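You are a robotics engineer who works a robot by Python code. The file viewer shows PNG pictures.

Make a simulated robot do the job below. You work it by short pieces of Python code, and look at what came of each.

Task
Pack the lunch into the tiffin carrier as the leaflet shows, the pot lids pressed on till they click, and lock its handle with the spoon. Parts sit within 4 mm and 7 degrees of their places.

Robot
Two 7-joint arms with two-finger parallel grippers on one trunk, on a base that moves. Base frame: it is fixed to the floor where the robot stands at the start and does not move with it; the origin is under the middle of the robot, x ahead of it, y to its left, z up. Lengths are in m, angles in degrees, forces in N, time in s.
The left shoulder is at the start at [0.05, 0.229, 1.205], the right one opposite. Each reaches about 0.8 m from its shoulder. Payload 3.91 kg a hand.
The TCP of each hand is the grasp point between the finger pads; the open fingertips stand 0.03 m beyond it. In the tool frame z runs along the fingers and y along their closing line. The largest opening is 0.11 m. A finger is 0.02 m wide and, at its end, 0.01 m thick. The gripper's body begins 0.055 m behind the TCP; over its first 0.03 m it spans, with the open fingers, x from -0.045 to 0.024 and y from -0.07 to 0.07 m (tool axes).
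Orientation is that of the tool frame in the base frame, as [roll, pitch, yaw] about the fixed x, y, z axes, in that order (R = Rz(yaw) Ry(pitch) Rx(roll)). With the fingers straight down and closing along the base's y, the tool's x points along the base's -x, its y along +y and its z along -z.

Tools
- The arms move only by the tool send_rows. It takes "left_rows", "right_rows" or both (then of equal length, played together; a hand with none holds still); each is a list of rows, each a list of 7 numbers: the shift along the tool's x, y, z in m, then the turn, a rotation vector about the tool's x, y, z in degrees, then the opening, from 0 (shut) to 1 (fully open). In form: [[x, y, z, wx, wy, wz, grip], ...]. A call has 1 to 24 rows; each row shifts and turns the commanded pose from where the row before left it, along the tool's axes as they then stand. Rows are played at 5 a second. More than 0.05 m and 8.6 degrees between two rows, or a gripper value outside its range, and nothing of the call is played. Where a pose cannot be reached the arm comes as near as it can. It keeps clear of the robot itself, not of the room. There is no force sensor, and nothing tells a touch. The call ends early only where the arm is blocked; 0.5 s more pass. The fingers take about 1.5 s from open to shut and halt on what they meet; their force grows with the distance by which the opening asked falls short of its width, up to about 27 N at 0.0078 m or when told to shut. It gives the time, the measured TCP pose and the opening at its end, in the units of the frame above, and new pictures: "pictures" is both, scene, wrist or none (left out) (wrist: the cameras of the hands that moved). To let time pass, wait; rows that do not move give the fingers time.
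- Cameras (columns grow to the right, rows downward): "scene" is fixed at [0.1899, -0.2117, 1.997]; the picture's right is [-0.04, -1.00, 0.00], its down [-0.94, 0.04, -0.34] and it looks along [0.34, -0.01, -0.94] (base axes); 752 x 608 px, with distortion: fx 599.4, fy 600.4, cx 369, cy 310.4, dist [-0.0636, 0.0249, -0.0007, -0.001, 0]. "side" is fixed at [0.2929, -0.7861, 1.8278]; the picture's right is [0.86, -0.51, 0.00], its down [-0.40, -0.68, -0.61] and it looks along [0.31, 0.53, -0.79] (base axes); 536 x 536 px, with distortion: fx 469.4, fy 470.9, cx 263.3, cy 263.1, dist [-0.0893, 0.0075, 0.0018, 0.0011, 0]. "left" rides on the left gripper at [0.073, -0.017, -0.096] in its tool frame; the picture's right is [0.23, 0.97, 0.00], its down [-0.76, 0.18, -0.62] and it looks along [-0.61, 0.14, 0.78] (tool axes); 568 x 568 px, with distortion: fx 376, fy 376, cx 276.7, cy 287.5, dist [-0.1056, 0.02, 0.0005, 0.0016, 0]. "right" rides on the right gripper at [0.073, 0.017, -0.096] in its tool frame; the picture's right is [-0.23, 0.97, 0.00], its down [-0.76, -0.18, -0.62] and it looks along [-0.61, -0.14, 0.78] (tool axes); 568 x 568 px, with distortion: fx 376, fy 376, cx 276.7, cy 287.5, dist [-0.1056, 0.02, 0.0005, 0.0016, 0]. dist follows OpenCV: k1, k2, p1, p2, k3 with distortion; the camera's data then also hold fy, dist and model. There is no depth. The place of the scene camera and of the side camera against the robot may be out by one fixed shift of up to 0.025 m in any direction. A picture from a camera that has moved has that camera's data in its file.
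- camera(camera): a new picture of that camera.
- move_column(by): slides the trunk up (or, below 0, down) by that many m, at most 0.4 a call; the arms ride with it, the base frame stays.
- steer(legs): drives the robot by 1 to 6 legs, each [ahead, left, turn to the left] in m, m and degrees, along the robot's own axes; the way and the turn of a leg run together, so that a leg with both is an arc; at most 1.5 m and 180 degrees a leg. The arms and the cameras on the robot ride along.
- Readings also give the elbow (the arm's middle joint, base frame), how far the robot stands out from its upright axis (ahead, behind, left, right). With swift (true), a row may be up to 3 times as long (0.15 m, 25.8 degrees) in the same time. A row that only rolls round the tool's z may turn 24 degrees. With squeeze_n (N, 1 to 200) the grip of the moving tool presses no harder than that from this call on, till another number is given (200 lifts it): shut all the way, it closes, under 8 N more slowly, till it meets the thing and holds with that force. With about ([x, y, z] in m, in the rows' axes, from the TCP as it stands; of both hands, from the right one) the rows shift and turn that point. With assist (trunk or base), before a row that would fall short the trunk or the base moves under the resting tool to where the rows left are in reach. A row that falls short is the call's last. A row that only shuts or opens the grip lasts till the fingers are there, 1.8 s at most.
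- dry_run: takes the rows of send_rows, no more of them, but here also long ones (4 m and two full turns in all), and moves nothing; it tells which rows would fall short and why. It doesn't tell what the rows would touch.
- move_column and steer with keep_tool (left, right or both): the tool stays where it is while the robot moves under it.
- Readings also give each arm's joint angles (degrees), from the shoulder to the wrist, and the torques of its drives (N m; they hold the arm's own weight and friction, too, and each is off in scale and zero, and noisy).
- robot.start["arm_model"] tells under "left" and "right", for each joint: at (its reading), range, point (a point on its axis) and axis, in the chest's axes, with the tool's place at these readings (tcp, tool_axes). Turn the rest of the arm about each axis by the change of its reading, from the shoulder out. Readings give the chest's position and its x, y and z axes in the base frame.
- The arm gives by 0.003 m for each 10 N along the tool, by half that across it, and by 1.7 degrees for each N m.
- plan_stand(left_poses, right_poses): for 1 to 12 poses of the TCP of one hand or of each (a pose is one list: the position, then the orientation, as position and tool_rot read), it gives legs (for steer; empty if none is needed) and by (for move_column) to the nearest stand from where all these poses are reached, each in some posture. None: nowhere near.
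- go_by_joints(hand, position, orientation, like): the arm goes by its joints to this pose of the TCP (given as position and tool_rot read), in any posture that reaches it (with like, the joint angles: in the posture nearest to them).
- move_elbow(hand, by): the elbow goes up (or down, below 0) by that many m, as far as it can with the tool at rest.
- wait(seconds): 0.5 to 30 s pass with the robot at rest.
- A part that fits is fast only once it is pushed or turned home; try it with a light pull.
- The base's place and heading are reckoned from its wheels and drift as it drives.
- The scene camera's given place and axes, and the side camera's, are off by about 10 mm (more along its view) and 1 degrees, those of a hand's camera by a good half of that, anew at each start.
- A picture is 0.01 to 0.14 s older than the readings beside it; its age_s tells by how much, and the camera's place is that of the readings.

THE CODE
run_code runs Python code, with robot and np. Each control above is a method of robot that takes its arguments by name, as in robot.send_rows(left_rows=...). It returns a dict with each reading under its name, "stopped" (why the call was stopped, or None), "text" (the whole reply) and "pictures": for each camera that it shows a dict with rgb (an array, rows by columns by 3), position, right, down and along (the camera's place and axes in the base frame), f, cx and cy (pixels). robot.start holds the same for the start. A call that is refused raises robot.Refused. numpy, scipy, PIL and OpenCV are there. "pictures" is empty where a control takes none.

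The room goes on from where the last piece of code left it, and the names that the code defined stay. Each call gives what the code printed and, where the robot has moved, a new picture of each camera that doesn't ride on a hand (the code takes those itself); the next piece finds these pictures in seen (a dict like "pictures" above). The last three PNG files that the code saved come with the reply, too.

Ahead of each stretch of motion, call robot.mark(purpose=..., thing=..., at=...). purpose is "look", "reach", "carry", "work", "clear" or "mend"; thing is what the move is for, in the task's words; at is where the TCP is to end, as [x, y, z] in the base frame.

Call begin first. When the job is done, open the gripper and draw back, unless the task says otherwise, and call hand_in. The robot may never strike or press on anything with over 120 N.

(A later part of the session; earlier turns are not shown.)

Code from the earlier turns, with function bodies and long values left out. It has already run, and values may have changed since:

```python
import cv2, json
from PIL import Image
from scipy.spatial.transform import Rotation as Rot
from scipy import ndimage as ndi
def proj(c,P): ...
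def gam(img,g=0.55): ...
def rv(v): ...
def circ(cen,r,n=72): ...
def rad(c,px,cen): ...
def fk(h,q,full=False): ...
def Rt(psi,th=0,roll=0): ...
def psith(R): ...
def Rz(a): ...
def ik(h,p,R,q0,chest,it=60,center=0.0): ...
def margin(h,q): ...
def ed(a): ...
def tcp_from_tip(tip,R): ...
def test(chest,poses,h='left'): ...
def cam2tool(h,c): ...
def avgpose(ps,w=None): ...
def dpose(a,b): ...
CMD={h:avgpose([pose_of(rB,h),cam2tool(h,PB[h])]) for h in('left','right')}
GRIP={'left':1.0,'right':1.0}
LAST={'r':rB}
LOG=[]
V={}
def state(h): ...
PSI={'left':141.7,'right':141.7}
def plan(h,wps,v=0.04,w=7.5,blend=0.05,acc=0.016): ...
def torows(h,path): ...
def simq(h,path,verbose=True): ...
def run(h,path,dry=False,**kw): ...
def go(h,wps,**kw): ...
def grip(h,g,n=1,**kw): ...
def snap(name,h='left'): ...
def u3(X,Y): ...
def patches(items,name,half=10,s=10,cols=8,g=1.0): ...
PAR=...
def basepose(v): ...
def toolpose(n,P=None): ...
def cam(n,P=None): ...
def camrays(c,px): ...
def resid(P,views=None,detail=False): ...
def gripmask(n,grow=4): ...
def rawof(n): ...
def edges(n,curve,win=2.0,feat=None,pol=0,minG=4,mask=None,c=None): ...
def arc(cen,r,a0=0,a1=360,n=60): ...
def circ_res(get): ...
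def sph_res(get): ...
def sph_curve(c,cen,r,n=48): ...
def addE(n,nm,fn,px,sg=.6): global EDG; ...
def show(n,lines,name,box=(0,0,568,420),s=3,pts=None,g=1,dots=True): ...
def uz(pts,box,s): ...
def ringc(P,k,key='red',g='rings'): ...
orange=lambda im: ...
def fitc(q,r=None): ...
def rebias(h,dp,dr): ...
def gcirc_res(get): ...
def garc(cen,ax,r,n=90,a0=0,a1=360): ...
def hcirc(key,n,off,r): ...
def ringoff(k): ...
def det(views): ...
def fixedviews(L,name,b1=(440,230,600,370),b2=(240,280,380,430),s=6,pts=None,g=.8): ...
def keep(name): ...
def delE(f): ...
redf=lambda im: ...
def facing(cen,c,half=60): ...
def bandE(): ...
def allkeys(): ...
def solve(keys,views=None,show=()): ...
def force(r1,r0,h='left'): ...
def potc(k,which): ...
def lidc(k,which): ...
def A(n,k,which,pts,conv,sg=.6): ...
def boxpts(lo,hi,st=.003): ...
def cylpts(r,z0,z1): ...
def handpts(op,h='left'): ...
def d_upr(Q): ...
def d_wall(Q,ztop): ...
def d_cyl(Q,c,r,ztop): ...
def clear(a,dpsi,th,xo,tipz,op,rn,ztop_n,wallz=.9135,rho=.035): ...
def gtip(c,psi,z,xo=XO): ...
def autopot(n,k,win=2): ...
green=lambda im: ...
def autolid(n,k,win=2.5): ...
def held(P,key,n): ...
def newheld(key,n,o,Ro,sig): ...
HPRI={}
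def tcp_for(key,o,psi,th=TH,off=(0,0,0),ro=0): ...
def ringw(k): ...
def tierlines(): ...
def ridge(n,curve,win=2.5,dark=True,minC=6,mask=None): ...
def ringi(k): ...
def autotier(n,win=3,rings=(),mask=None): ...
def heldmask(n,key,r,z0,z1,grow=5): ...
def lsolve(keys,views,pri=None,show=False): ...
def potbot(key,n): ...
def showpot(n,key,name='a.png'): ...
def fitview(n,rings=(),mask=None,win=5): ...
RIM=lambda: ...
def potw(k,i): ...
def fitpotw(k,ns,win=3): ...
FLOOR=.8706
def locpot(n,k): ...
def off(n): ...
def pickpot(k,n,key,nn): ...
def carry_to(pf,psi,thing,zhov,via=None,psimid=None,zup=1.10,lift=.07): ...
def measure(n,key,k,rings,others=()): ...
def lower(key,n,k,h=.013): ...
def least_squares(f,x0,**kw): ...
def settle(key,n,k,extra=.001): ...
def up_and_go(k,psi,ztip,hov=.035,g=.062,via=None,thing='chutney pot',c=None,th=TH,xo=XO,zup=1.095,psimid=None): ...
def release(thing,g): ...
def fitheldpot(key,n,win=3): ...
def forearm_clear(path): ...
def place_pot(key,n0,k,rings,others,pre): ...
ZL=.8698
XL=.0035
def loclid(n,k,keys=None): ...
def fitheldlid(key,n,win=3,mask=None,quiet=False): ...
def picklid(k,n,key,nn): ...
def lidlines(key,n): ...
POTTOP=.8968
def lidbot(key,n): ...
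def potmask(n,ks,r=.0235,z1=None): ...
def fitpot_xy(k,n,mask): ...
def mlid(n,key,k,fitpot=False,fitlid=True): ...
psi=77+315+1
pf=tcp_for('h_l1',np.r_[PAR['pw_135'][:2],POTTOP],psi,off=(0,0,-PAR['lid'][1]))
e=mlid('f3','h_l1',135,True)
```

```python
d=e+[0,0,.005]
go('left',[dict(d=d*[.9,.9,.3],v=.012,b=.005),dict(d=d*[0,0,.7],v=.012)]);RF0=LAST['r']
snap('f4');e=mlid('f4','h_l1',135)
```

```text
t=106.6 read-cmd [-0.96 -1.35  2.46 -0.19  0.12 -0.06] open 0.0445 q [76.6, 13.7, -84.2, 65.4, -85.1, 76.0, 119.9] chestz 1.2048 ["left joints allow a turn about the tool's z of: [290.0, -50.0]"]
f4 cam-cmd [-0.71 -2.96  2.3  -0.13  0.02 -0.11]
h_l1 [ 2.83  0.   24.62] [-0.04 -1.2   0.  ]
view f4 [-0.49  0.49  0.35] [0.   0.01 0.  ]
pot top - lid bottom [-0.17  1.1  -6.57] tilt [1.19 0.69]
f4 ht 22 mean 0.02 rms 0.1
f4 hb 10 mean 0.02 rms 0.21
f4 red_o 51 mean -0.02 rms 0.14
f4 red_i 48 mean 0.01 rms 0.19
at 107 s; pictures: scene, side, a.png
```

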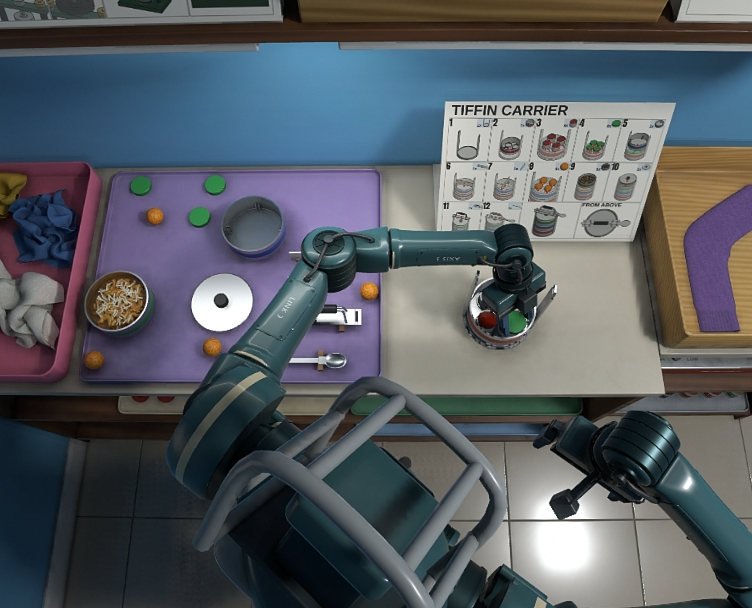

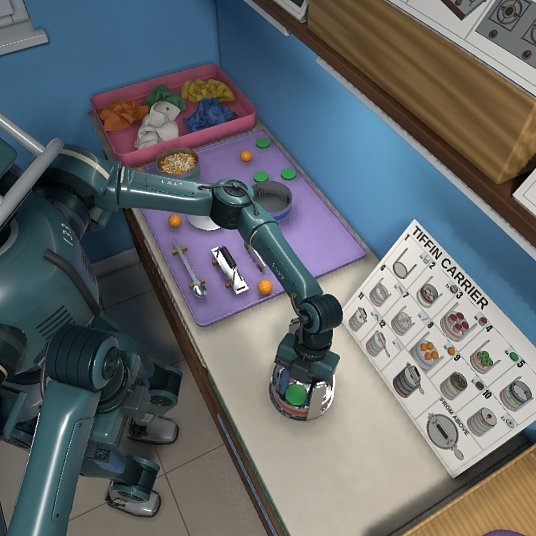

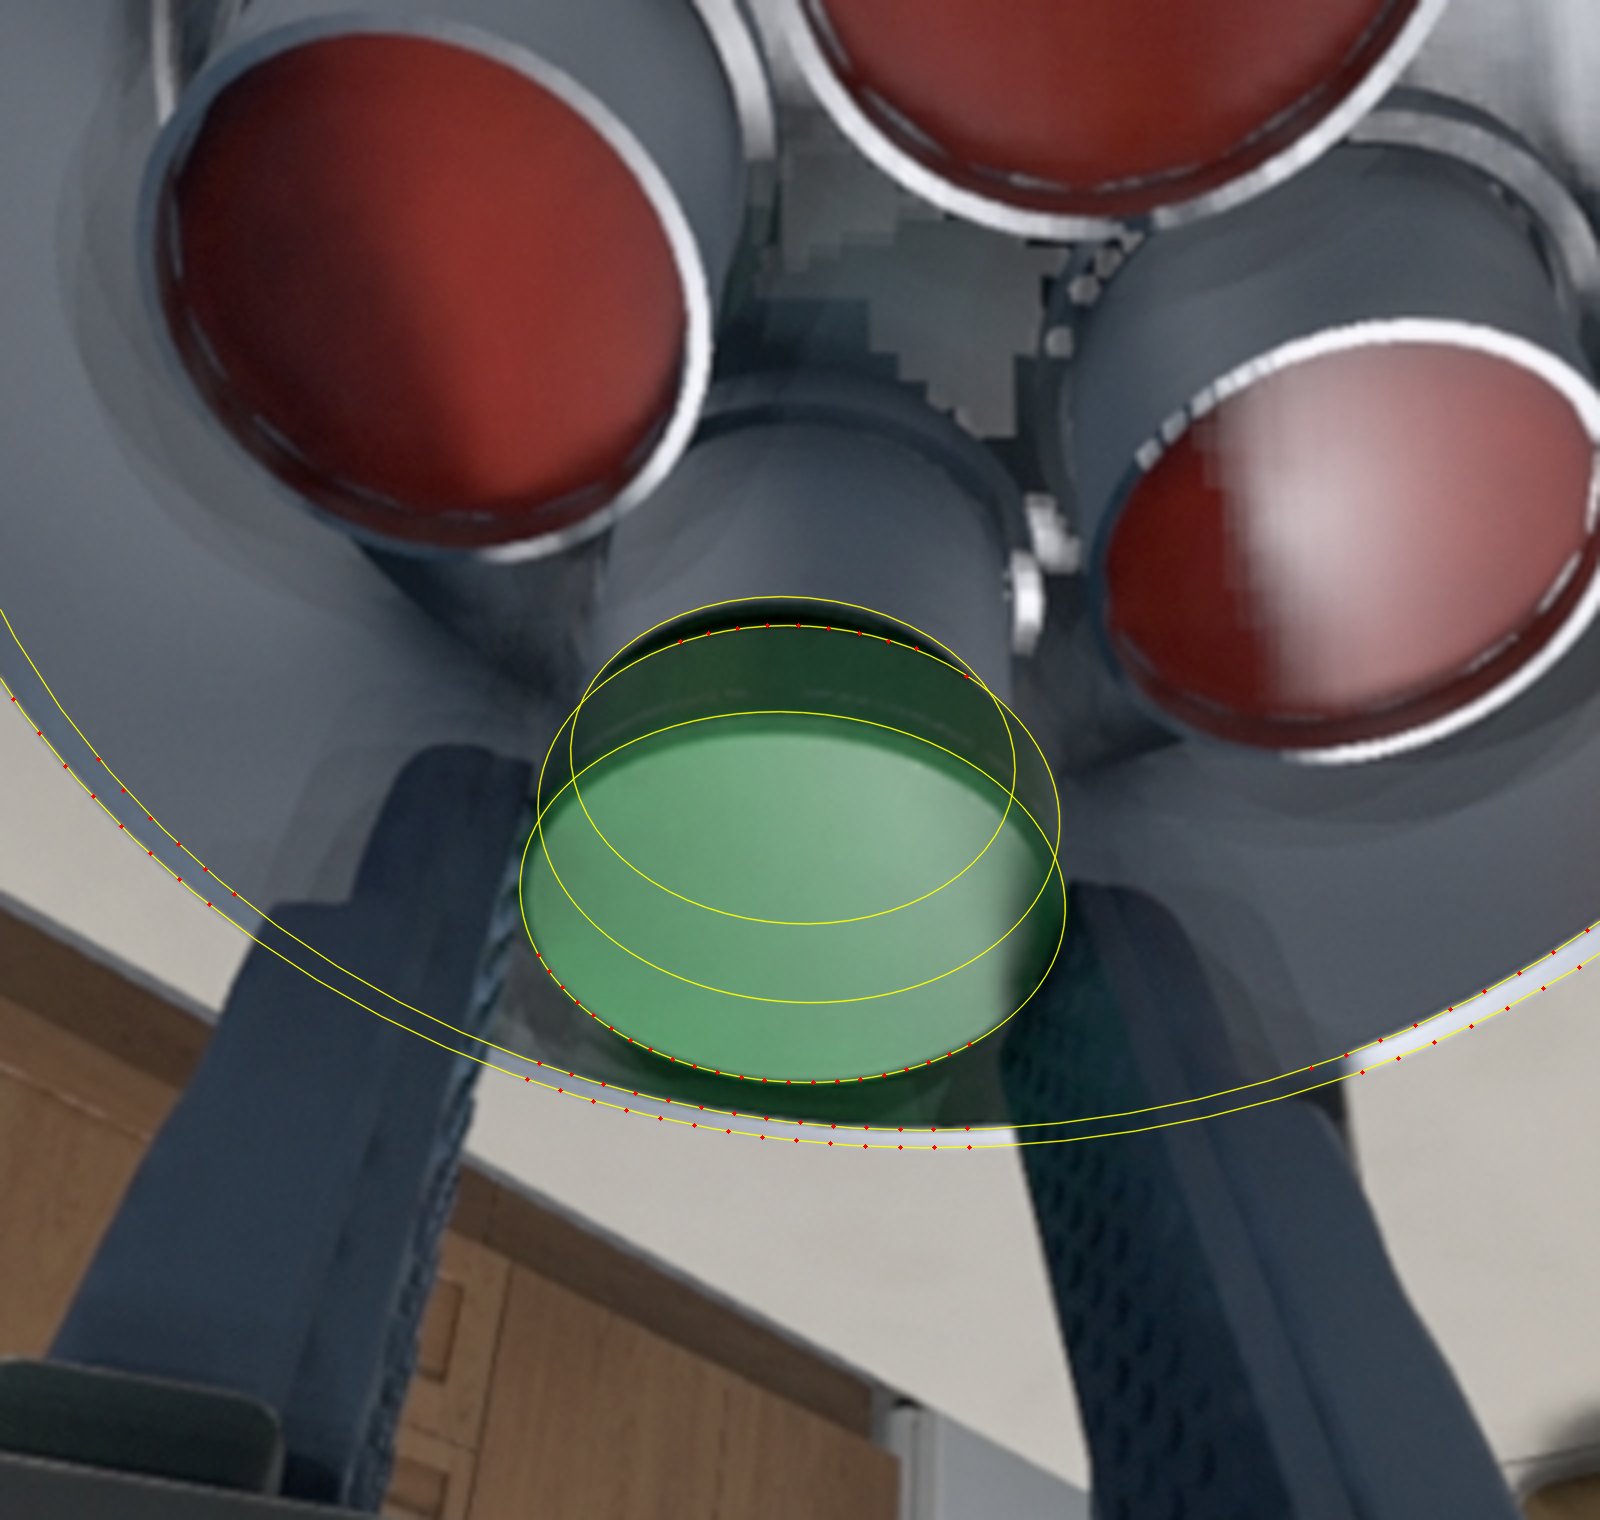

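```python
go('left',[dict(d=[e[0]*.75,e[1]*.75,e[2]+.002],v=.004,b=.001),dict(d=[0,0,-.0055],v=.003)])
print('F',force(LAST['r'],RF0))
snap('f5');e=mlid('f5','h_l1',135)
```

```text
t=107.5 read-cmd [-0.14 -0.27  1.53 -0.11  0.17 -0.  ] open 0.0445 q [75.6, 13.7, -84.6, 64.9, -85.5, 75.1, 119.3] chestz 1.2048 ["left joints allow a turn about the tool's z of: [290.0, -50.0]"]
F [-0.3  2.3  1.4]
f5 cam-cmd [-0.21 -1.91  2.05 -0.12  0.1  -0.15]
h_l1 [ 2.33  0.13 24.78] [ 0.01  0.44 -0.  ]
view f5 [ 0.06  0.69 -0.16] [-0.  0.  0.]
pot top - lid bottom [-0.86 -0.42  4.38] tilt [-0.12 -0.27]
f5 ht 17 mean -0.01 rms 0.29
f5 red_o 51 mean -0.07 rms 0.18
f5 red_i 54 mean 0.07 rms 0.17
at 108 s; pictures: scene, side, a.png
```

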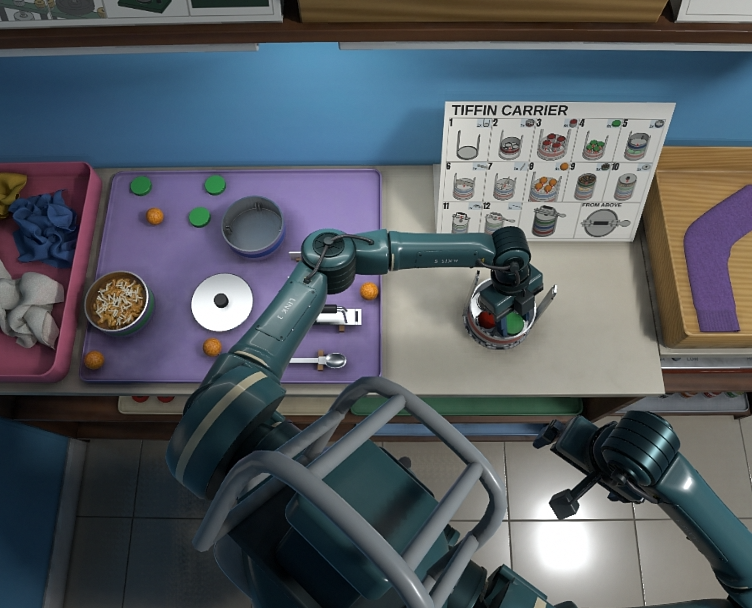

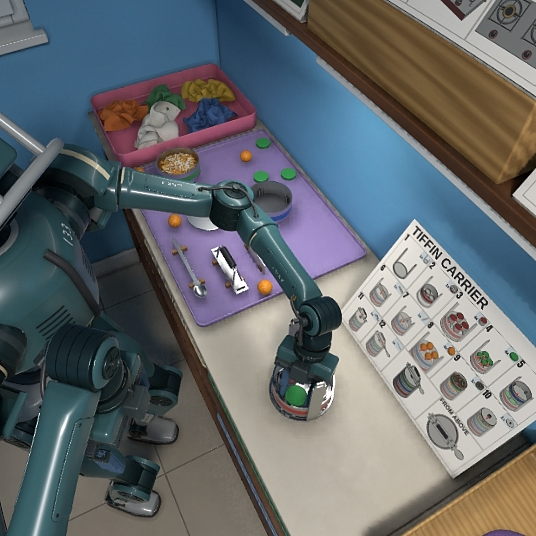

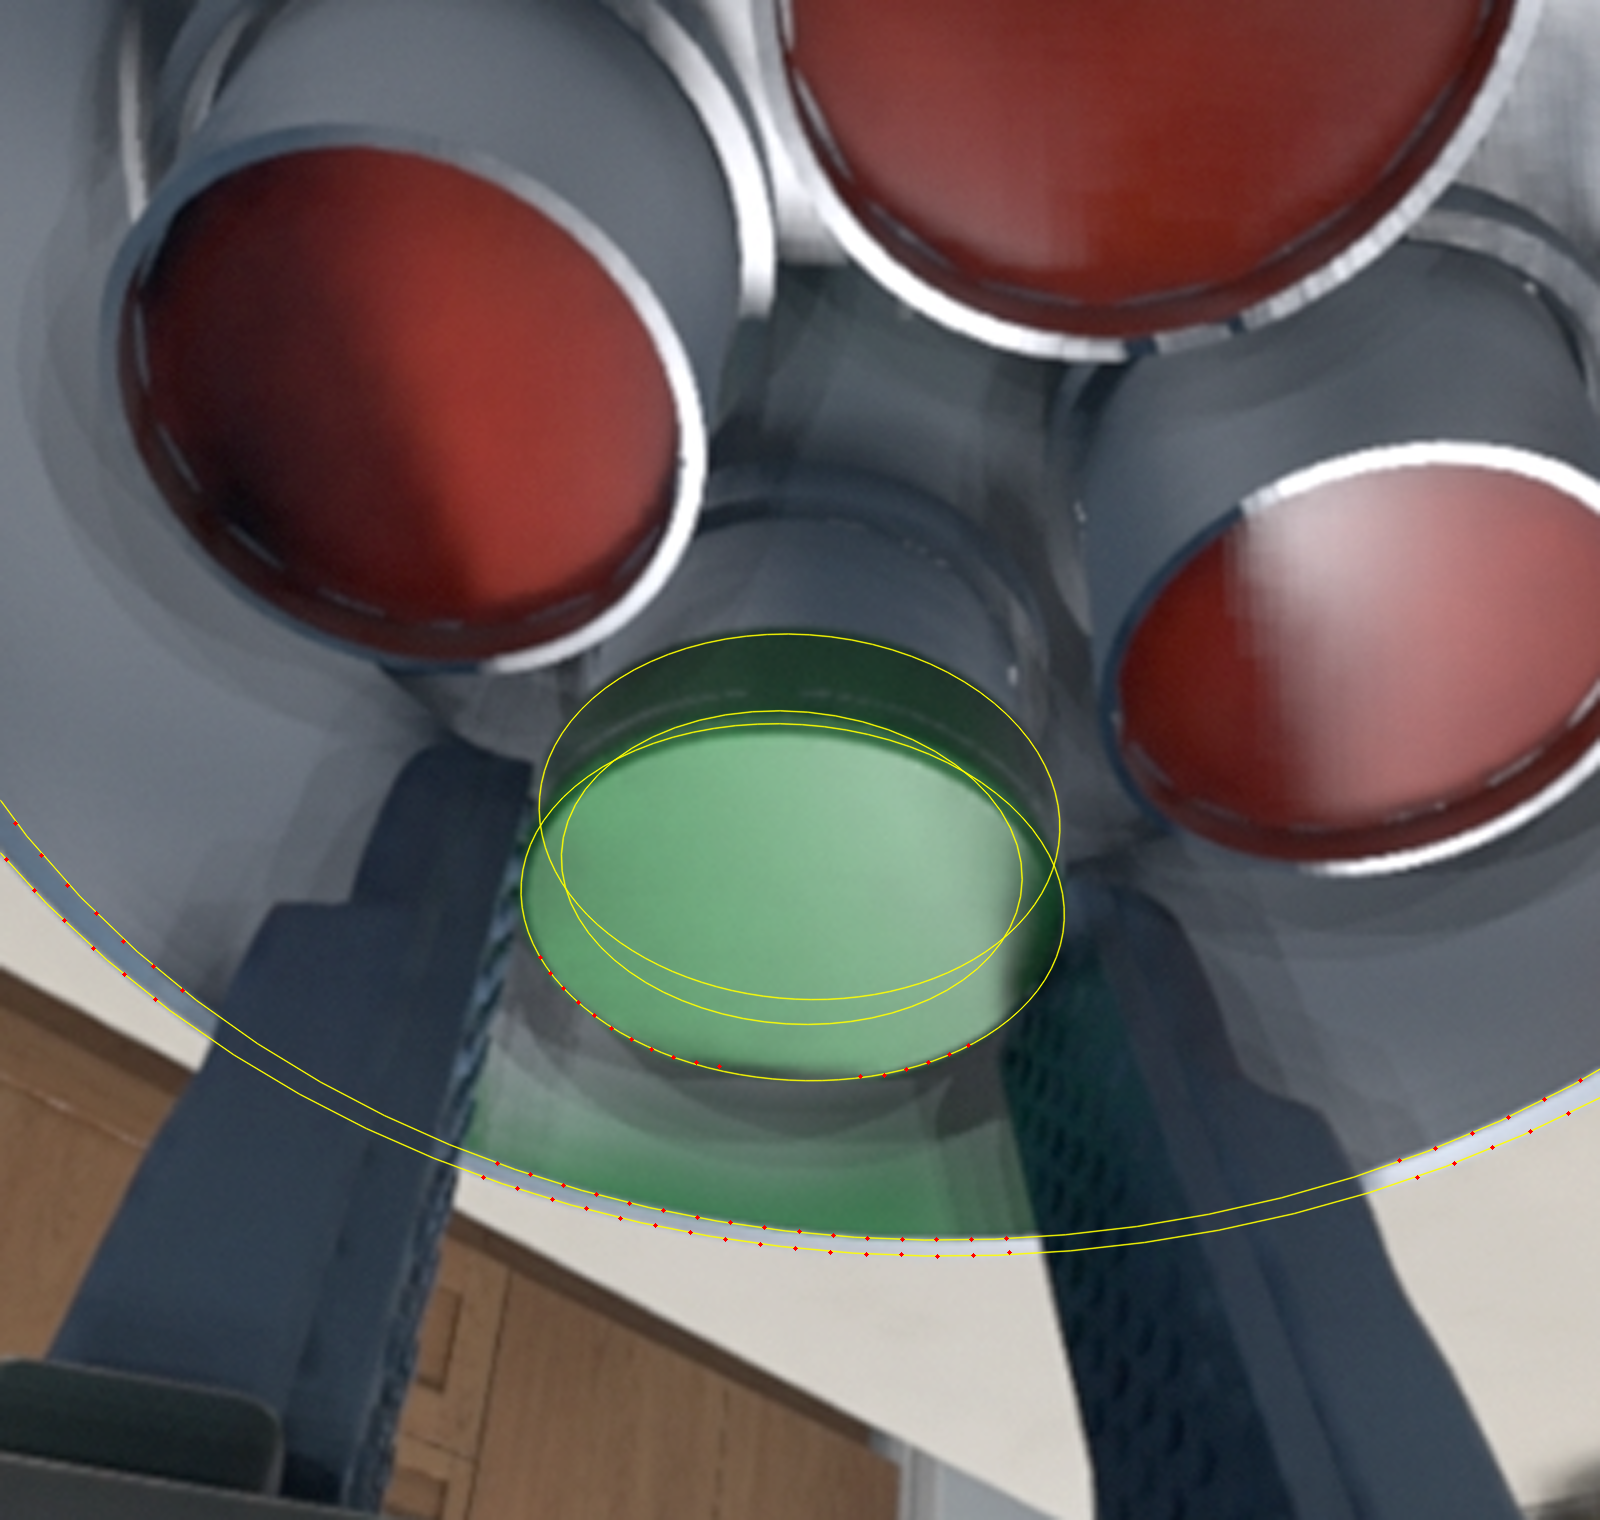

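```python
import inspect
print(CMD, PSI, GRIP)
print(force(LAST['r'],RF0))
```

```text
{'left': (array([ 0.54473831, -0.49563246,  0.92507116]), array([[ 0.7855594 ,  0.54463904, -0.29370862],
       [ 0.51014824, -0.83867057, -0.19073661],
       [-0.35020738,  0.        , -0.93667219]])), 'right': (array([ 0.24213174, -0.50400011,  1.18485251]), array([[-0.78496045,  0.61954587,  0.00004072],
       [ 0.61954585,  0.78496043, -0.00024362],
       [-0.0001829 , -0.00016601, -0.99999997]]))} {'left': np.float64(393.0), 'right': 141.7} {'left': 0.0, 'right': 1.0}
[-0.3  2.3  1.4]
at 108 s; pictures: none, as the robot has not moved
```

```python
def press(d,n,key,k,xy=(0,0),v=.004):
    go('left',[dict(d=[xy[0],xy[1],-d],v=v)]);print('F',force(LAST['r'],RF0))
    snap(n);return mlid(n,key,k,False,False)
robot.mark(purpose='work',thing='pot lid',at=list(map(float,CMD['left'][0]-[0,0,.01])))
e=press(.005,'f6','h_l1',135)
print(PAR['h_l1'][:3]*1000)
```

```text
t=108.3 read-cmd [ 0.16 -1.07  4.93 -0.24  0.2   0.04] open 0.0445 q [75.4, 13.6, -84.6, 64.5, -85.5, 75.0, 118.9] chestz 1.204 ["left joints allow a turn about the tool's z of: [290.0, -50.0]"]
F [-0.7  1.3  5.5]
f6 cam-cmd [-0.36 -1.82  5.42 -0.12  0.15 -0.14]
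view f6 [-0.13  0.83  1.28] [0. 0. 0.]
pot top - lid bottom [-0.71 -0.3   5.68] tilt [-0.09 -0.23]
f6 red_o 51 mean -0.09 rms 0.18
f6 red_i 52 mean 0.06 rms 0.18
[ 2.32534327  0.12630382 24.78294194]
at 108 s; pictures: scene, side, a.png
```

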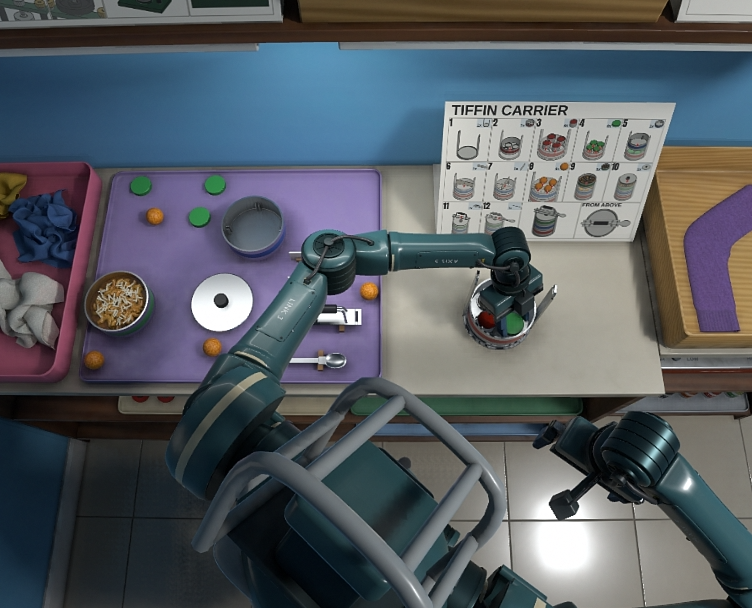

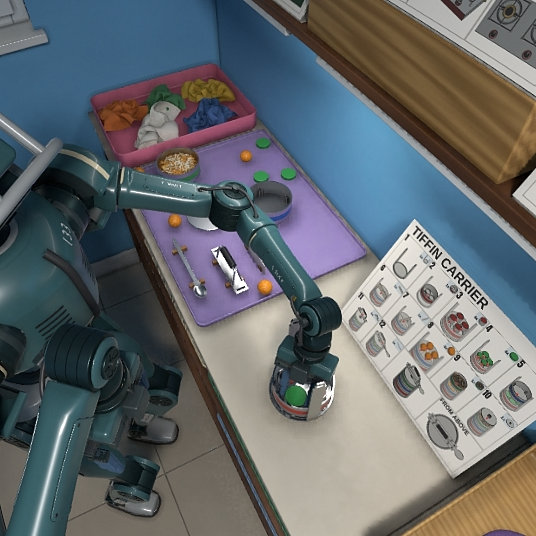

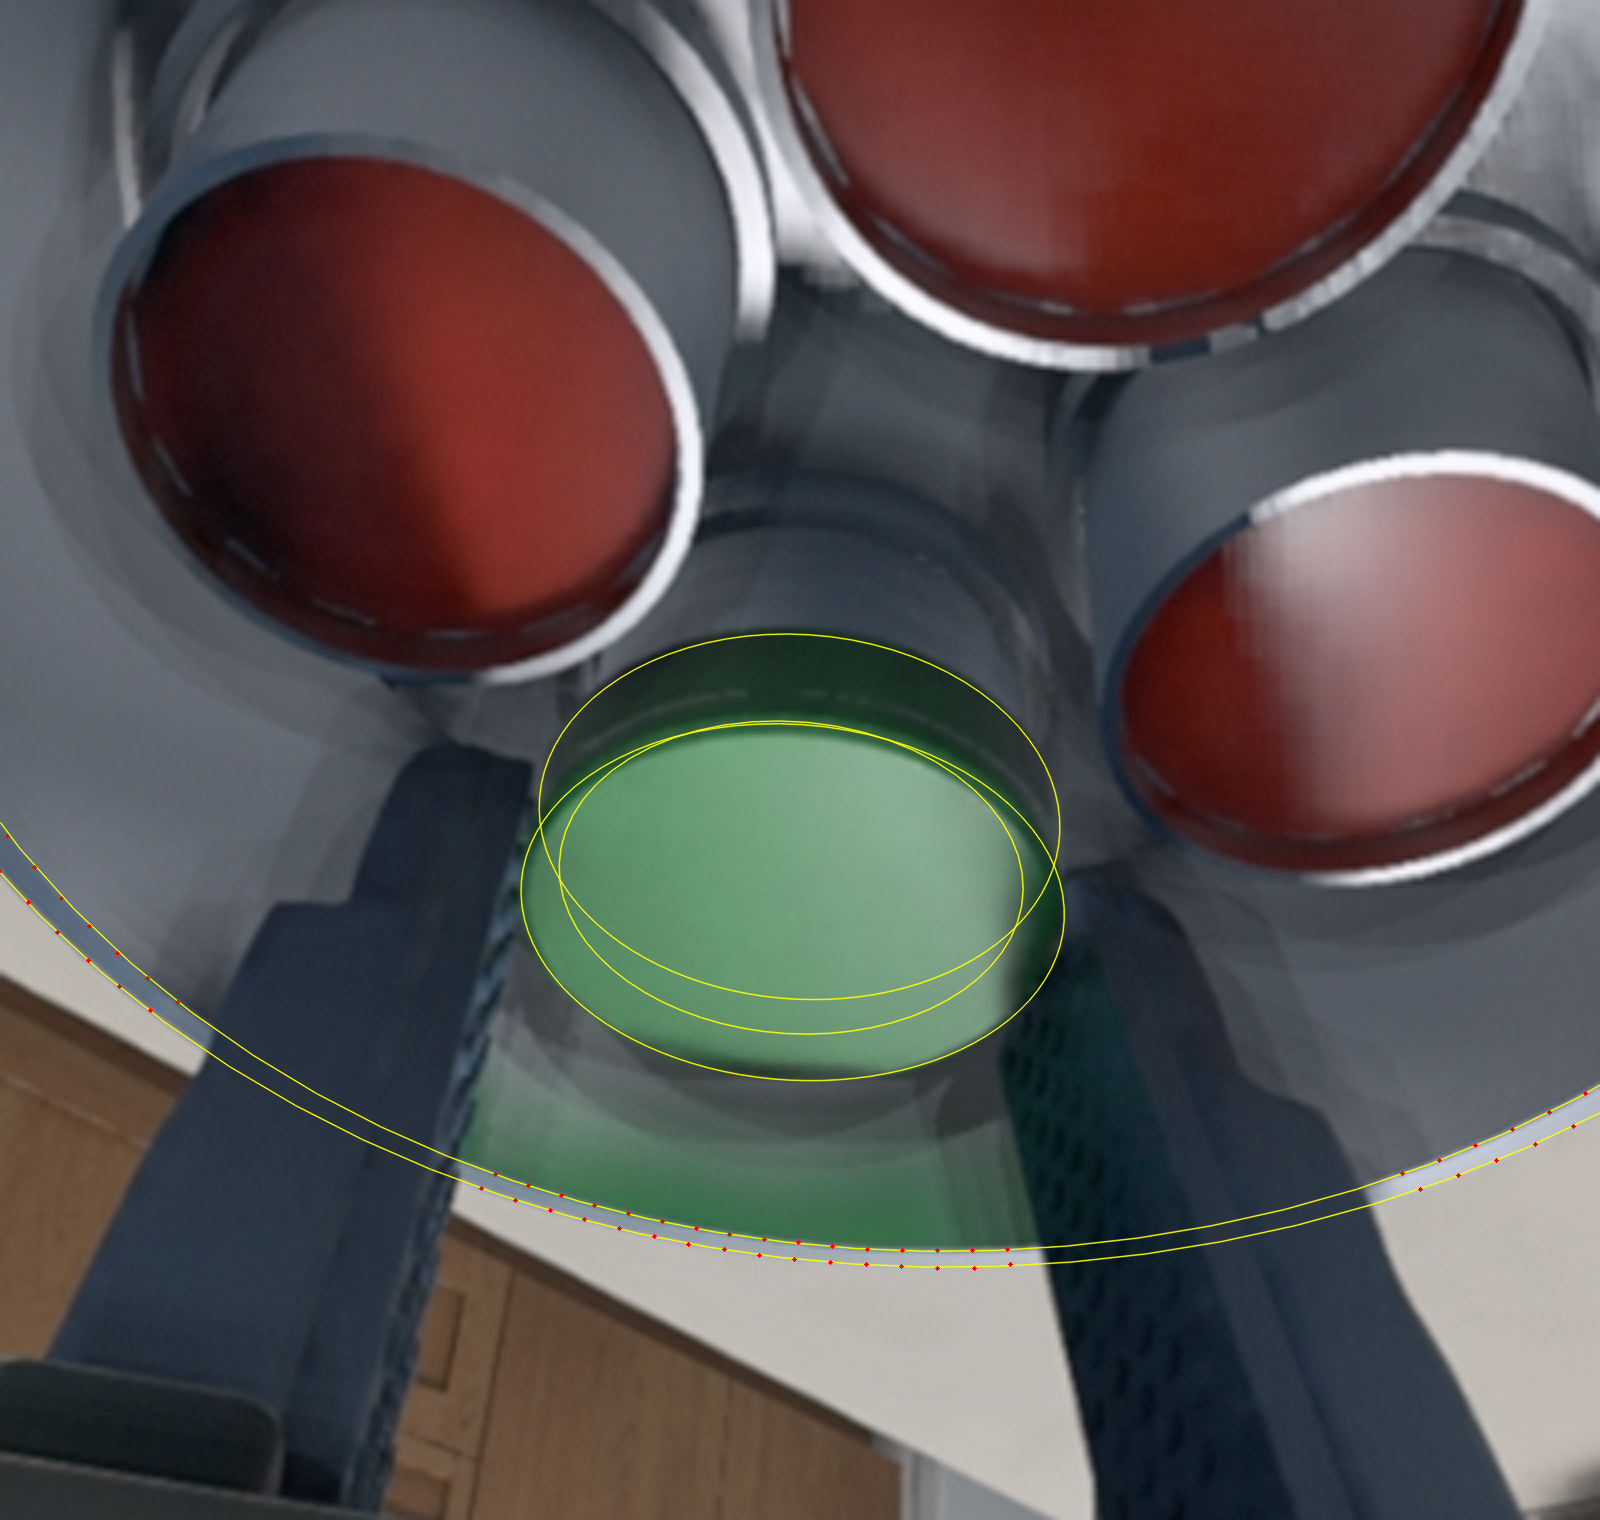

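```python
e=press(.006,'f7','h_l1',135,xy=(-.0003,.0005))
```

```text
t=108.9 read-cmd [ 0.46 -1.37 10.83 -0.43  0.32 -0.33] open 0.0445 q [75.3, 13.8, -84.5, 64.6, -85.4, 74.7, 118.7] chestz 1.2041 ["left joints allow a turn about the tool's z of: [290.0, -50.0]"]
F [-1.3  4.4 17.9]
f7 cam-cmd [ 1.19 -1.85 10.56 -0.51  0.2  -0.14]
view f7 [-1.12 -2.16  1.96] [-0.06  0.05 -0.  ]
pot top - lid bottom [0.04 2.44 7.3 ] tilt [0.   0.02]
f7 red_o 20 mean -0.12 rms 0.37
f7 red_i 39 mean 0.07 rms 0.49
at 109 s; pictures: scene, side, a.png
```

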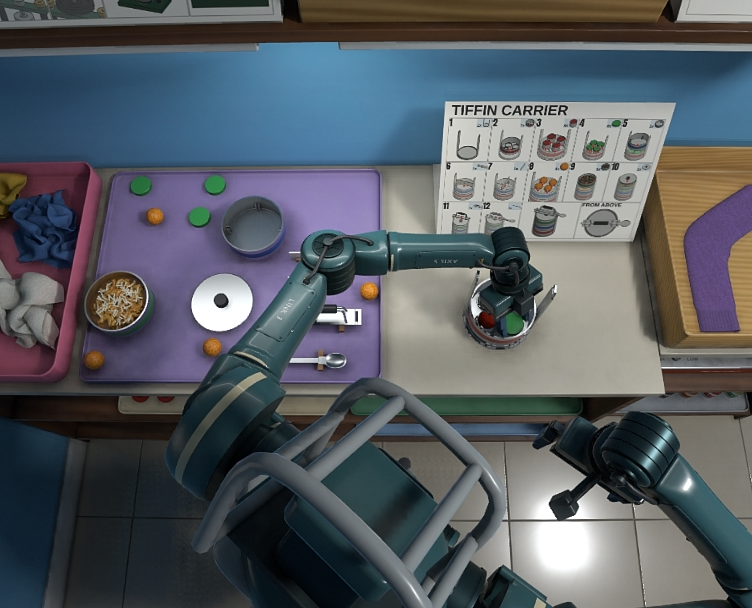

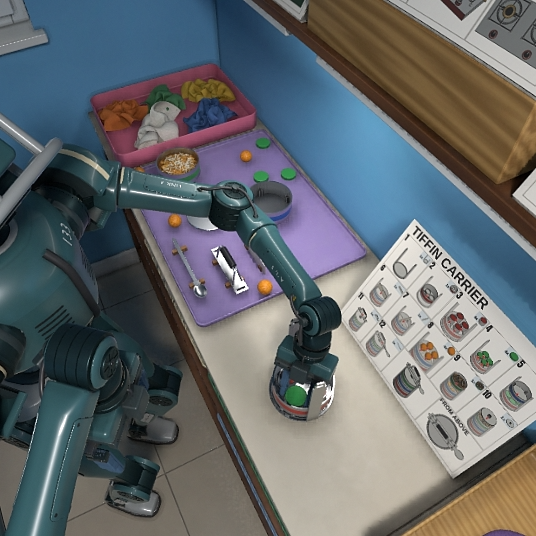

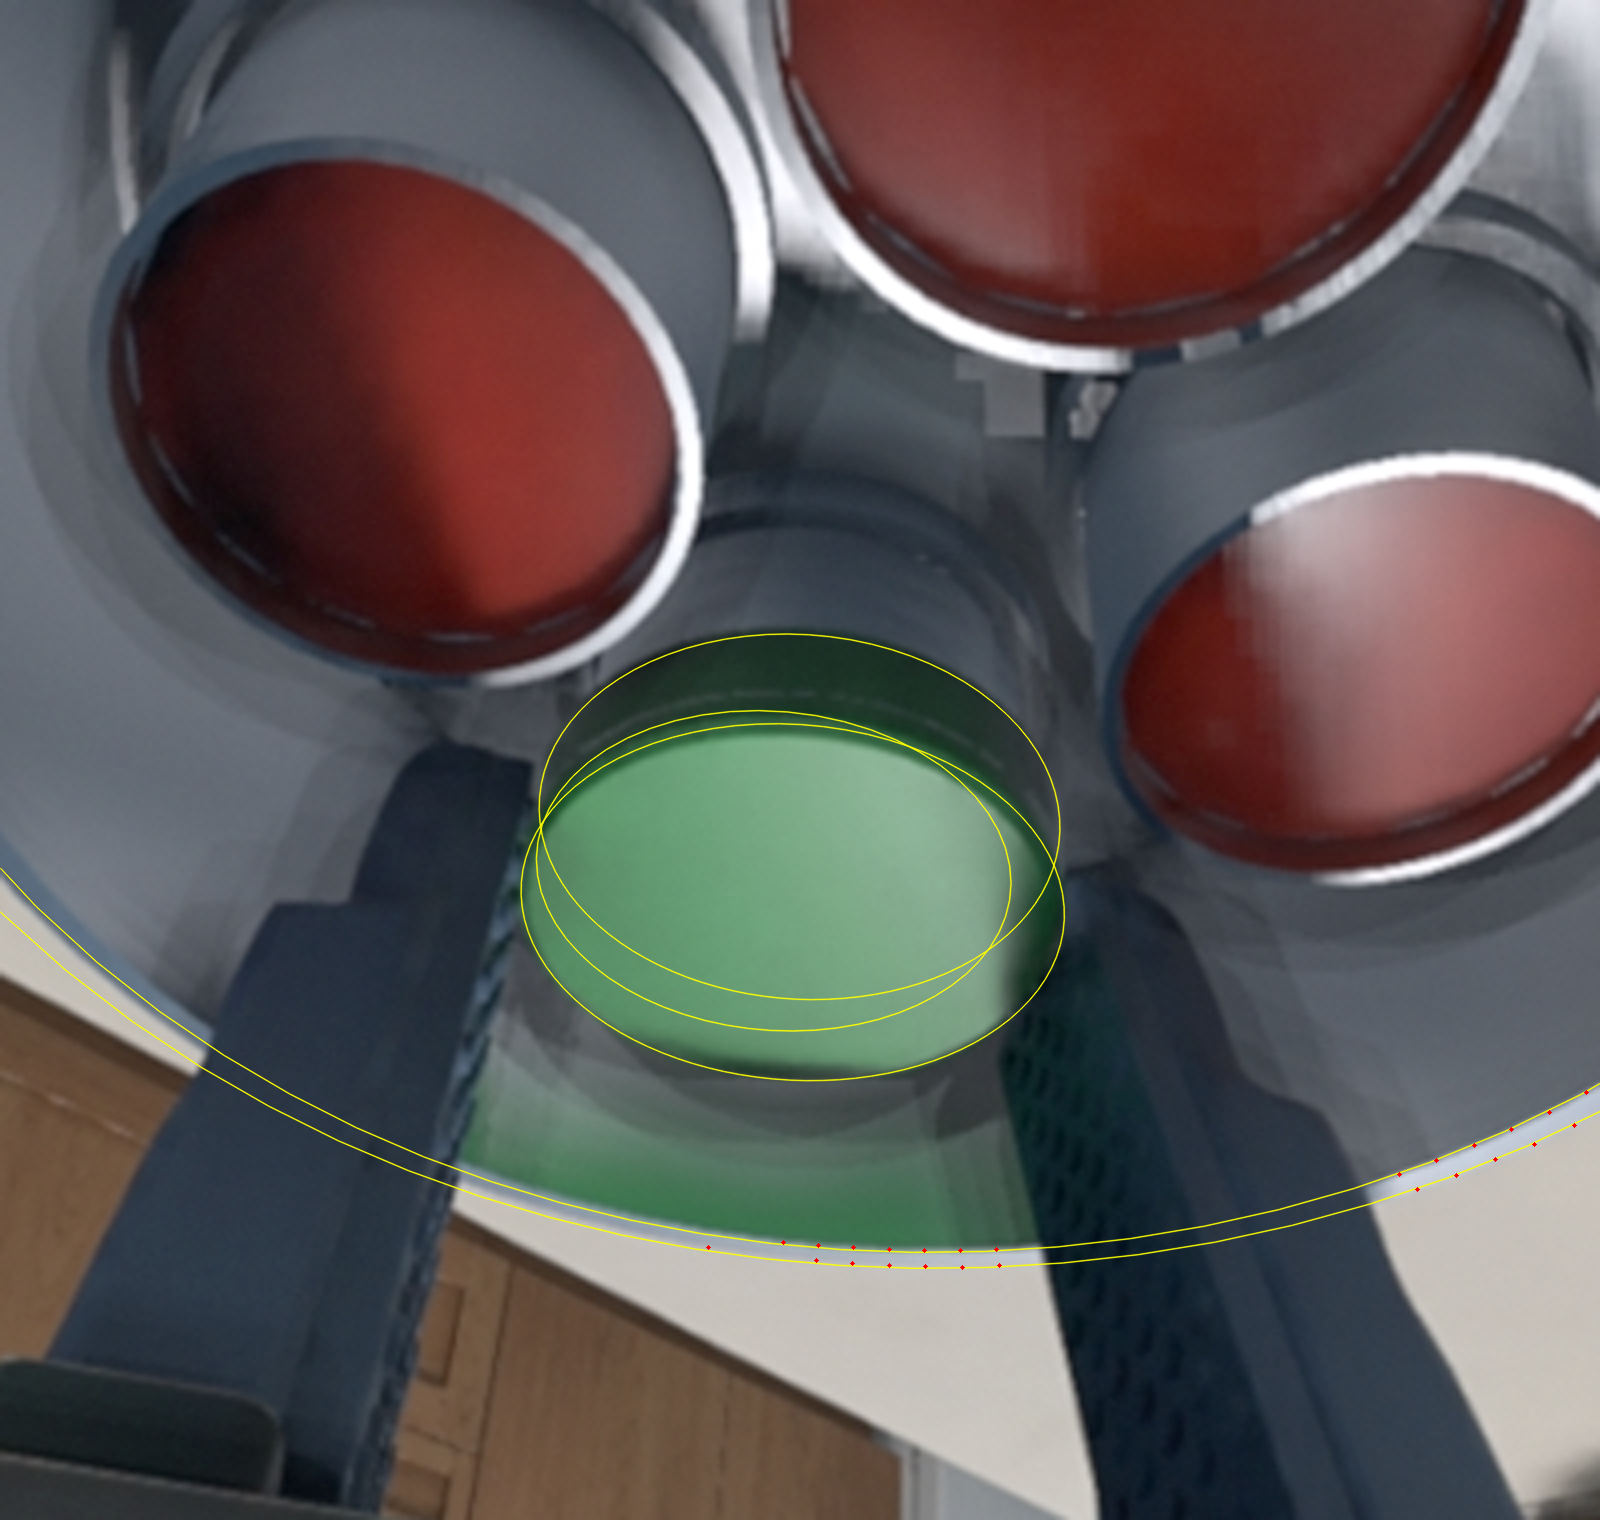

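```python
def flow(n0,n1,pts,w=18):
    a=cv2.cvtColor(V[n0]['raw']['rgb'],cv2.COLOR_RGB2GRAY);b=cv2.cvtColor(V[n1]['raw']['rgb'],cv2.COLOR_RGB2GRAY)
    p=np.float32(pts).reshape(-1,1,2);q,st,er=cv2.calcOpticalFlowPyrLK(a,b,p,None,winSize=(2*w+1,2*w+1),maxLevel=3)
    return (q-p).reshape(-1,2).round(2).tolist()
FP=[(262,130),(125,60),(320,75),(385,185),(440,205),(225,195),(225,285)]
print(flow('f5','f6',FP));print(flow('f6','f7',FP))
go('left',[dict(d=[-.0003,.0005,-.006],v=.004)]);print('F',force(LAST['r'],RF0));snap('f8')
print(flow('f7','f8',FP))
Image.fromarray(np.hstack([cv2.resize(gam(V[n]['raw']['rgb'],.7)[60:320,180:400],None,fx=3,fy=3,interpolation=cv2.INTER_CUBIC) for n in('f6','f7','f8')])).save('a.png')
```

```text
[[-0.6100000143051147, 2.809999942779541], [-1.7799999713897705, 1.440000057220459], [-0.5099999904632568, 2.2200000286102295], [0.33000001311302185, 2.3399999141693115], [2.4000000953674316, 2.2699999809265137], [0.5799999833106995, 0.10000000149011612], [1.659999966621399, 3.9800000190734863]]
[[0.029999999329447746, 0.550000011920929], [-0.6200000047683716, 1.2699999809265137], [0.15000000596046448, 0.6299999952316284], [0.3700000047683716, 0.5], [-0.25999999046325684, -0.07000000029802322], [-0.1899999976158142, 0.029999999329447746], [-0.1599999964237213, -0.2199999988079071]]
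t=109.7 read-cmd [ 1.06 -2.07 14.03 -0.96  0.45 -0.29] open 0.0444 q [74.9, 13.9, -84.4, 64.6, -85.5, 74.2, 118.2] chestz 1.2044 ["left joints allow a turn about the tool's z of: [290.0, -50.0]"]
F [-1.4  2.  23.2]
f8 cam-cmd [ 0.05 -2.39 14.14 -0.94  0.38 -0.24]
[[-1.6799999475479126, 5.599999904632568], [-4.309999942779541, 4.820000171661377], [-1.659999966621399, 5.03000020980835], [0.10999999940395355, 4.849999904632568], [1.590000033378601, 4.380000114440918], [1.7699999809265137, 3.1600000858306885], [-1.440000057220459, 5.190000057220459]]
at 110 s; pictures: scene, side, a.png
```

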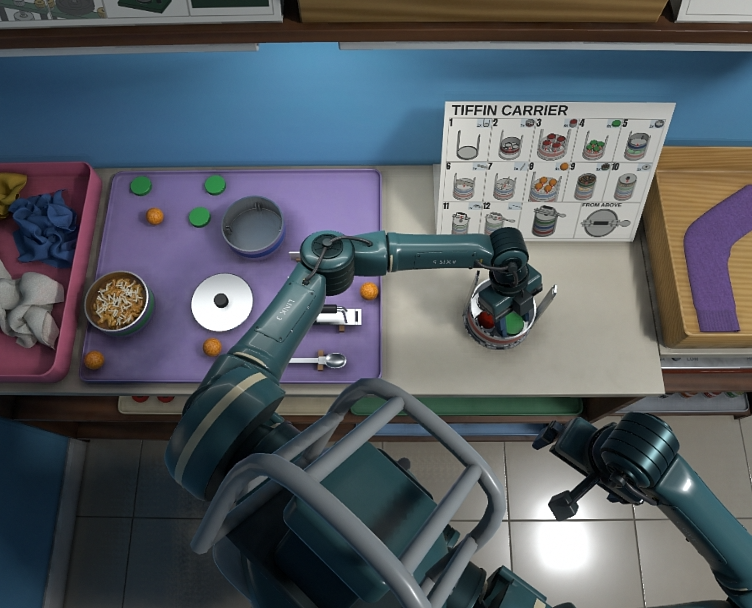

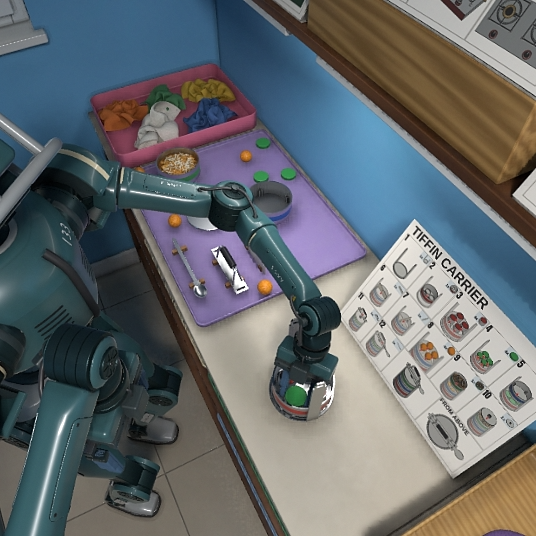

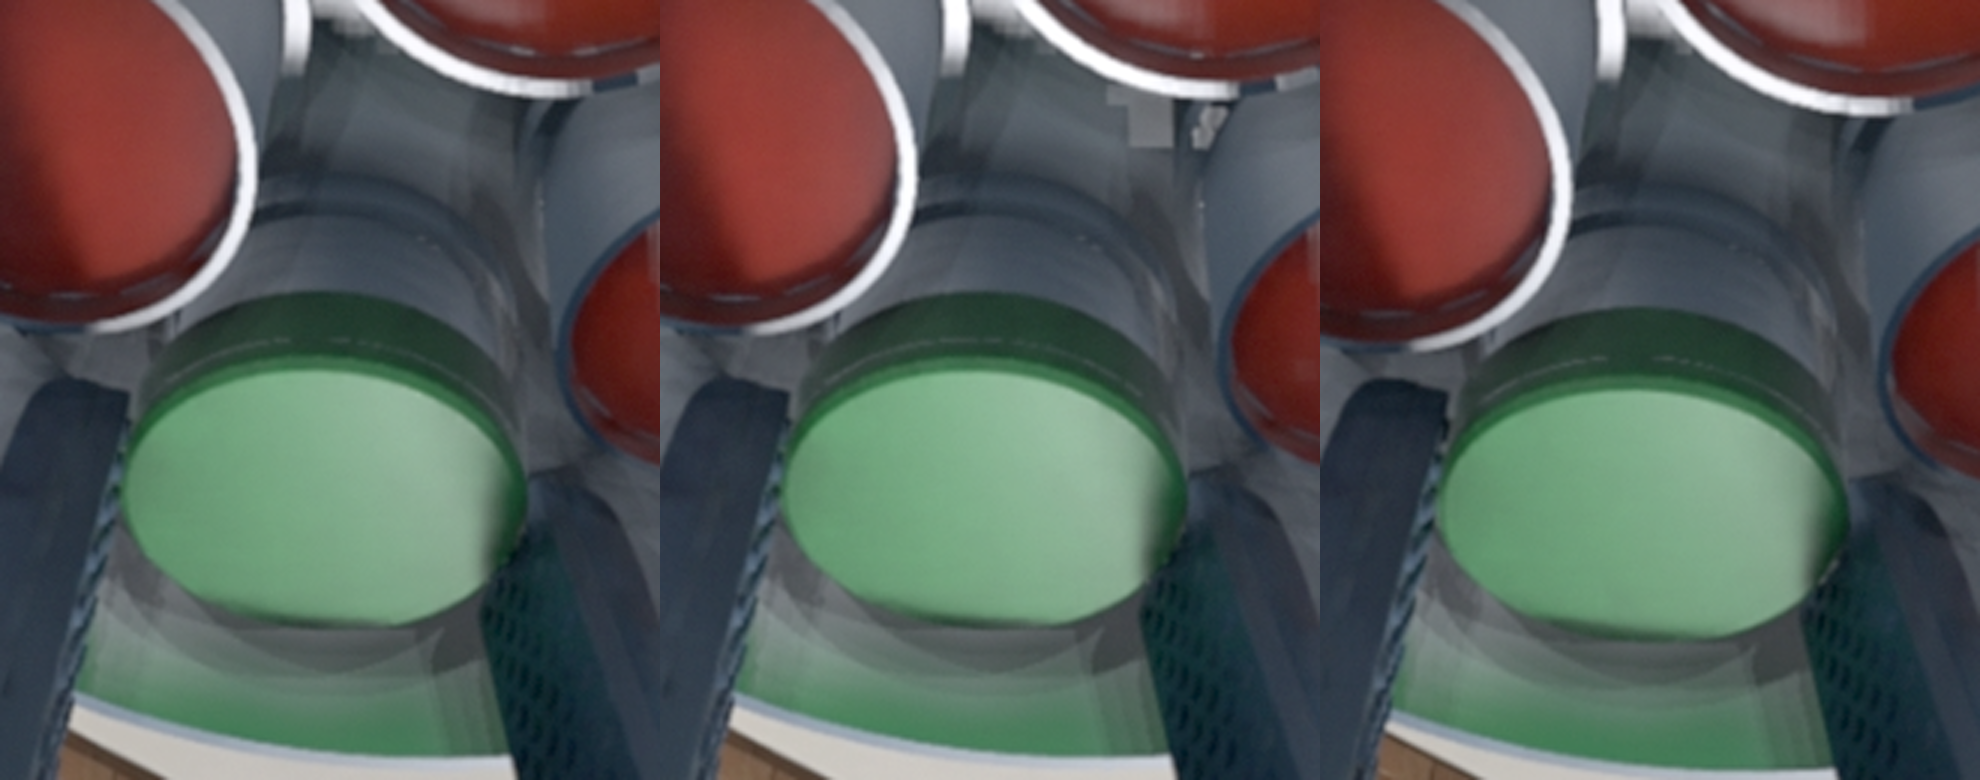

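```python
def fitview2(n,mask,rng=4.0,init=None):
    PAR.setdefault('v_'+n,np.zeros(6));img=cv2.GaussianBlur(rawof(n).astype(np.float32),(0,0),.8)
    G=np.sqrt(np.sqrt((cv2.Sobel(img,-1,1,0)**2+cv2.Sobel(img,-1,0,1)**2).sum(2)));bad=gripmask(n,7)|mask
    PAR['v_'+n]=np.zeros(6);c=cam(n);pts=np.vstack([arc(RIM(),r,n=180) for r in PAR['tier_r']]);u=proj(c,pts)
    ok=(((pts-c['position'])@c['R'])[:,2]>0.6*np.linalg.norm(pts-c['position'],axis=1))&np.all((u>10)&(u<557),1);ok[ok]&=~bad[u[ok,1].astype(int),u[ok,0].astype(int)];pts=pts[ok]
    g=np.arange(-rng,rng+.01,.5)/1000;best=max(((ndi.map_coordinates(G,proj(c,pts-[x,y,z])[:,::-1].T,order=1).mean()-1e4*(x*x+y*y+z*z),(x,y,z)) for x in g for y in g for z in g))
    PAR['v_'+n][:3]=best[1]
    for w in(1.5,1.25):
        autotier(n,w,(),mask);lsolve(['v_'+n],[n])
    print('view',n,(PAR['v_'+n][:3]*1000).round(2),np.degrees(PAR['v_'+n][3:]).round(2))
def lidw(key,dz): return lambda P:(P[key]+[0,0,dz],P['lid'][0])
def fitlidw(n,k,z0=None):
    key='lw_'+n;PAR[key]=np.r_[PAR['pw_%d'%k][:2],POTTOP-.0057 if z0 is None else z0];c=cam(n)
    for w in(4,2,1.5):
        cen=PAR[key]+[0,0,PAR['lid'][1]];a=facing(cen,c,0)[0]
        addE(n,'lwt',circ_res(lidw(key,PAR['lid'][1])),edges(n,arc(cen,PAR['lid'][0],a+100,a+260,30),w,green))
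        addE(n,'lwb',circ_res(lidw(key,0)),edges(n,arc(PAR[key],PAR['lid'][0],a-70,a+70,30),w,green))
        lsolve([key],[n])
    print(n,'pot top - lid bottom',((np.r_[PAR['pw_%d'%k][:2],POTTOP]-PAR[key])*1000).round(2));det([n])
    return [arc(*lidw(key,0)(PAR)),arc(*lidw(key,PAR['lid'][1])(PAR))]
ims=[]
for n in('f5','f6','f7','f8'):
    PAR.setdefault('v_'+n,np.zeros(6))
    for nm in('ht','hb'):
        try: delE(n,nm)
        except Exception as ex: pass
    fitview2(n,heldmask(n,'h_l1',.0228,0,-.0097)|potmask(n,(45,135,-45,-135)))
    L=fitlidw(n,135)
    ims.append(show(n,tierlines()[:2]+L,None,(150,80,400,330),4,g=.7))
Image.fromarray(np.vstack([np.hstack(ims[:2]),np.hstack(ims[2:])])).save('a.png')
```

```text
view f5 [ 0.06  0.69 -0.16] [-0.  0.  0.]
f5 pot top - lid bottom [-1.96 -1.44  3.48]
f5 ht 17 mean -0.01 rms 0.29
f5 red_o 51 mean -0.07 rms 0.18
f5 red_i 54 mean 0.07 rms 0.17
f5 lwt 17 mean -0.01 rms 0.31
view f6 [-0.13  0.83  1.28] [0. 0. 0.]
f6 pot top - lid bottom [-1.6  -1.15  4.95]
f6 red_o 51 mean -0.08 rms 0.18
f6 red_i 52 mean 0.06 rms 0.18
f6 lwt 17 mean -0.0 rms 0.21
view f7 [-0.4   0.57  3.53] [-0.01  0.01  0.  ]
f7 pot top - lid bottom [-1.85 -1.37  4.85]
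f7 red_o 51 mean -0.1 rms 0.2
f7 red_i 53 mean 0.07 rms 0.2
f7 lwt 18 mean -0.0 rms 0.19
view f8 [ 0.14 -2.08  3.37] [-0.04 -0.02 -0.  ]
f8 pot top - lid bottom [-1.91  1.19  6.59]
f8 red_o 14 mean -0.11 rms 0.29
f8 red_i 40 mean 0.08 rms 0.35
f8 lwt 21 mean -0.01 rms 0.3
at 110 s; pictures: a.png
```

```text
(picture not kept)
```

```python
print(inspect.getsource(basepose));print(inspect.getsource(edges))
def meanpose(n):
    v=V[n];p=(v['read'][0]+v['camp'][0])/2;R=v['read'][1]@rv(Rot.from_matrix(v['read'][1].T@v['camp'][1]).as_rotvec()/2) if 'Rot' in globals() else v['read'][1]
    return p,R
for n in('f3','f4','f5','f6','f7'):
    if n in V:
        print(n,((toolpose(n)[0]-meanpose(n)[0])*1000).round(2),dpose(toolpose(n),meanpose(n)))
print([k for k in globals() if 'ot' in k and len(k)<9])
```

```text
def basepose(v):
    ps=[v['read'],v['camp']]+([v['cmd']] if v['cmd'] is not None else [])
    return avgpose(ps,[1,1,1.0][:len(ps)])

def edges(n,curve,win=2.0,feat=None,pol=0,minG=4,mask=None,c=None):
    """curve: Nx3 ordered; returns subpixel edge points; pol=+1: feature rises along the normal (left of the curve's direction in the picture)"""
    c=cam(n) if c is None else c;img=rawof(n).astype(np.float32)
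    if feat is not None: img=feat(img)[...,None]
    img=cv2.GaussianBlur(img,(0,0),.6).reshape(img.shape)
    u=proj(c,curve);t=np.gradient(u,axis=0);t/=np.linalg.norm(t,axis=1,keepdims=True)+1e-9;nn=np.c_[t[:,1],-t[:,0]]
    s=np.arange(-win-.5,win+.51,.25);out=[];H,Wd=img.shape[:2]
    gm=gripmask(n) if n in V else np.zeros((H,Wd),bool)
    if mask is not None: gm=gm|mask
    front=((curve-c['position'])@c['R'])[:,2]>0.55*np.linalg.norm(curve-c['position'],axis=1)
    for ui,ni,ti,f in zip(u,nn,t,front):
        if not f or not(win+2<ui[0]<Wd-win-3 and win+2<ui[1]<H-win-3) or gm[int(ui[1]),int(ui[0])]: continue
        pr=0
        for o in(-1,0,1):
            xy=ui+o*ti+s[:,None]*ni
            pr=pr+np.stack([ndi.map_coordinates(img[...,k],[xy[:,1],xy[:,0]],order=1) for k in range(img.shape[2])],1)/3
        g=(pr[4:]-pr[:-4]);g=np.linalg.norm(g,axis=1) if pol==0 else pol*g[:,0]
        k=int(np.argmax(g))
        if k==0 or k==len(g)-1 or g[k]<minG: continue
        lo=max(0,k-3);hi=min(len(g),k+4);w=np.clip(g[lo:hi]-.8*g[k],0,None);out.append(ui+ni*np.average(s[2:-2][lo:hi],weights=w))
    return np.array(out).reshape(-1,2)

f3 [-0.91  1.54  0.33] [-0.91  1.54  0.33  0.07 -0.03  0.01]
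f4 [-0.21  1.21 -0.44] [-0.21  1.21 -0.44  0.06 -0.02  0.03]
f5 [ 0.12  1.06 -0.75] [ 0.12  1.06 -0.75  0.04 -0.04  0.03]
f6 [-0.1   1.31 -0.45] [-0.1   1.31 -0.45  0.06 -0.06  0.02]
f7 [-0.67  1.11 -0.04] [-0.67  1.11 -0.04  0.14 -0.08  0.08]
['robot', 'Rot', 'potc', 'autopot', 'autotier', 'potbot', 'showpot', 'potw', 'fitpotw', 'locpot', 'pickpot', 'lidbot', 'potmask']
at 110 s; pictures: none, as the robot has not moved
```

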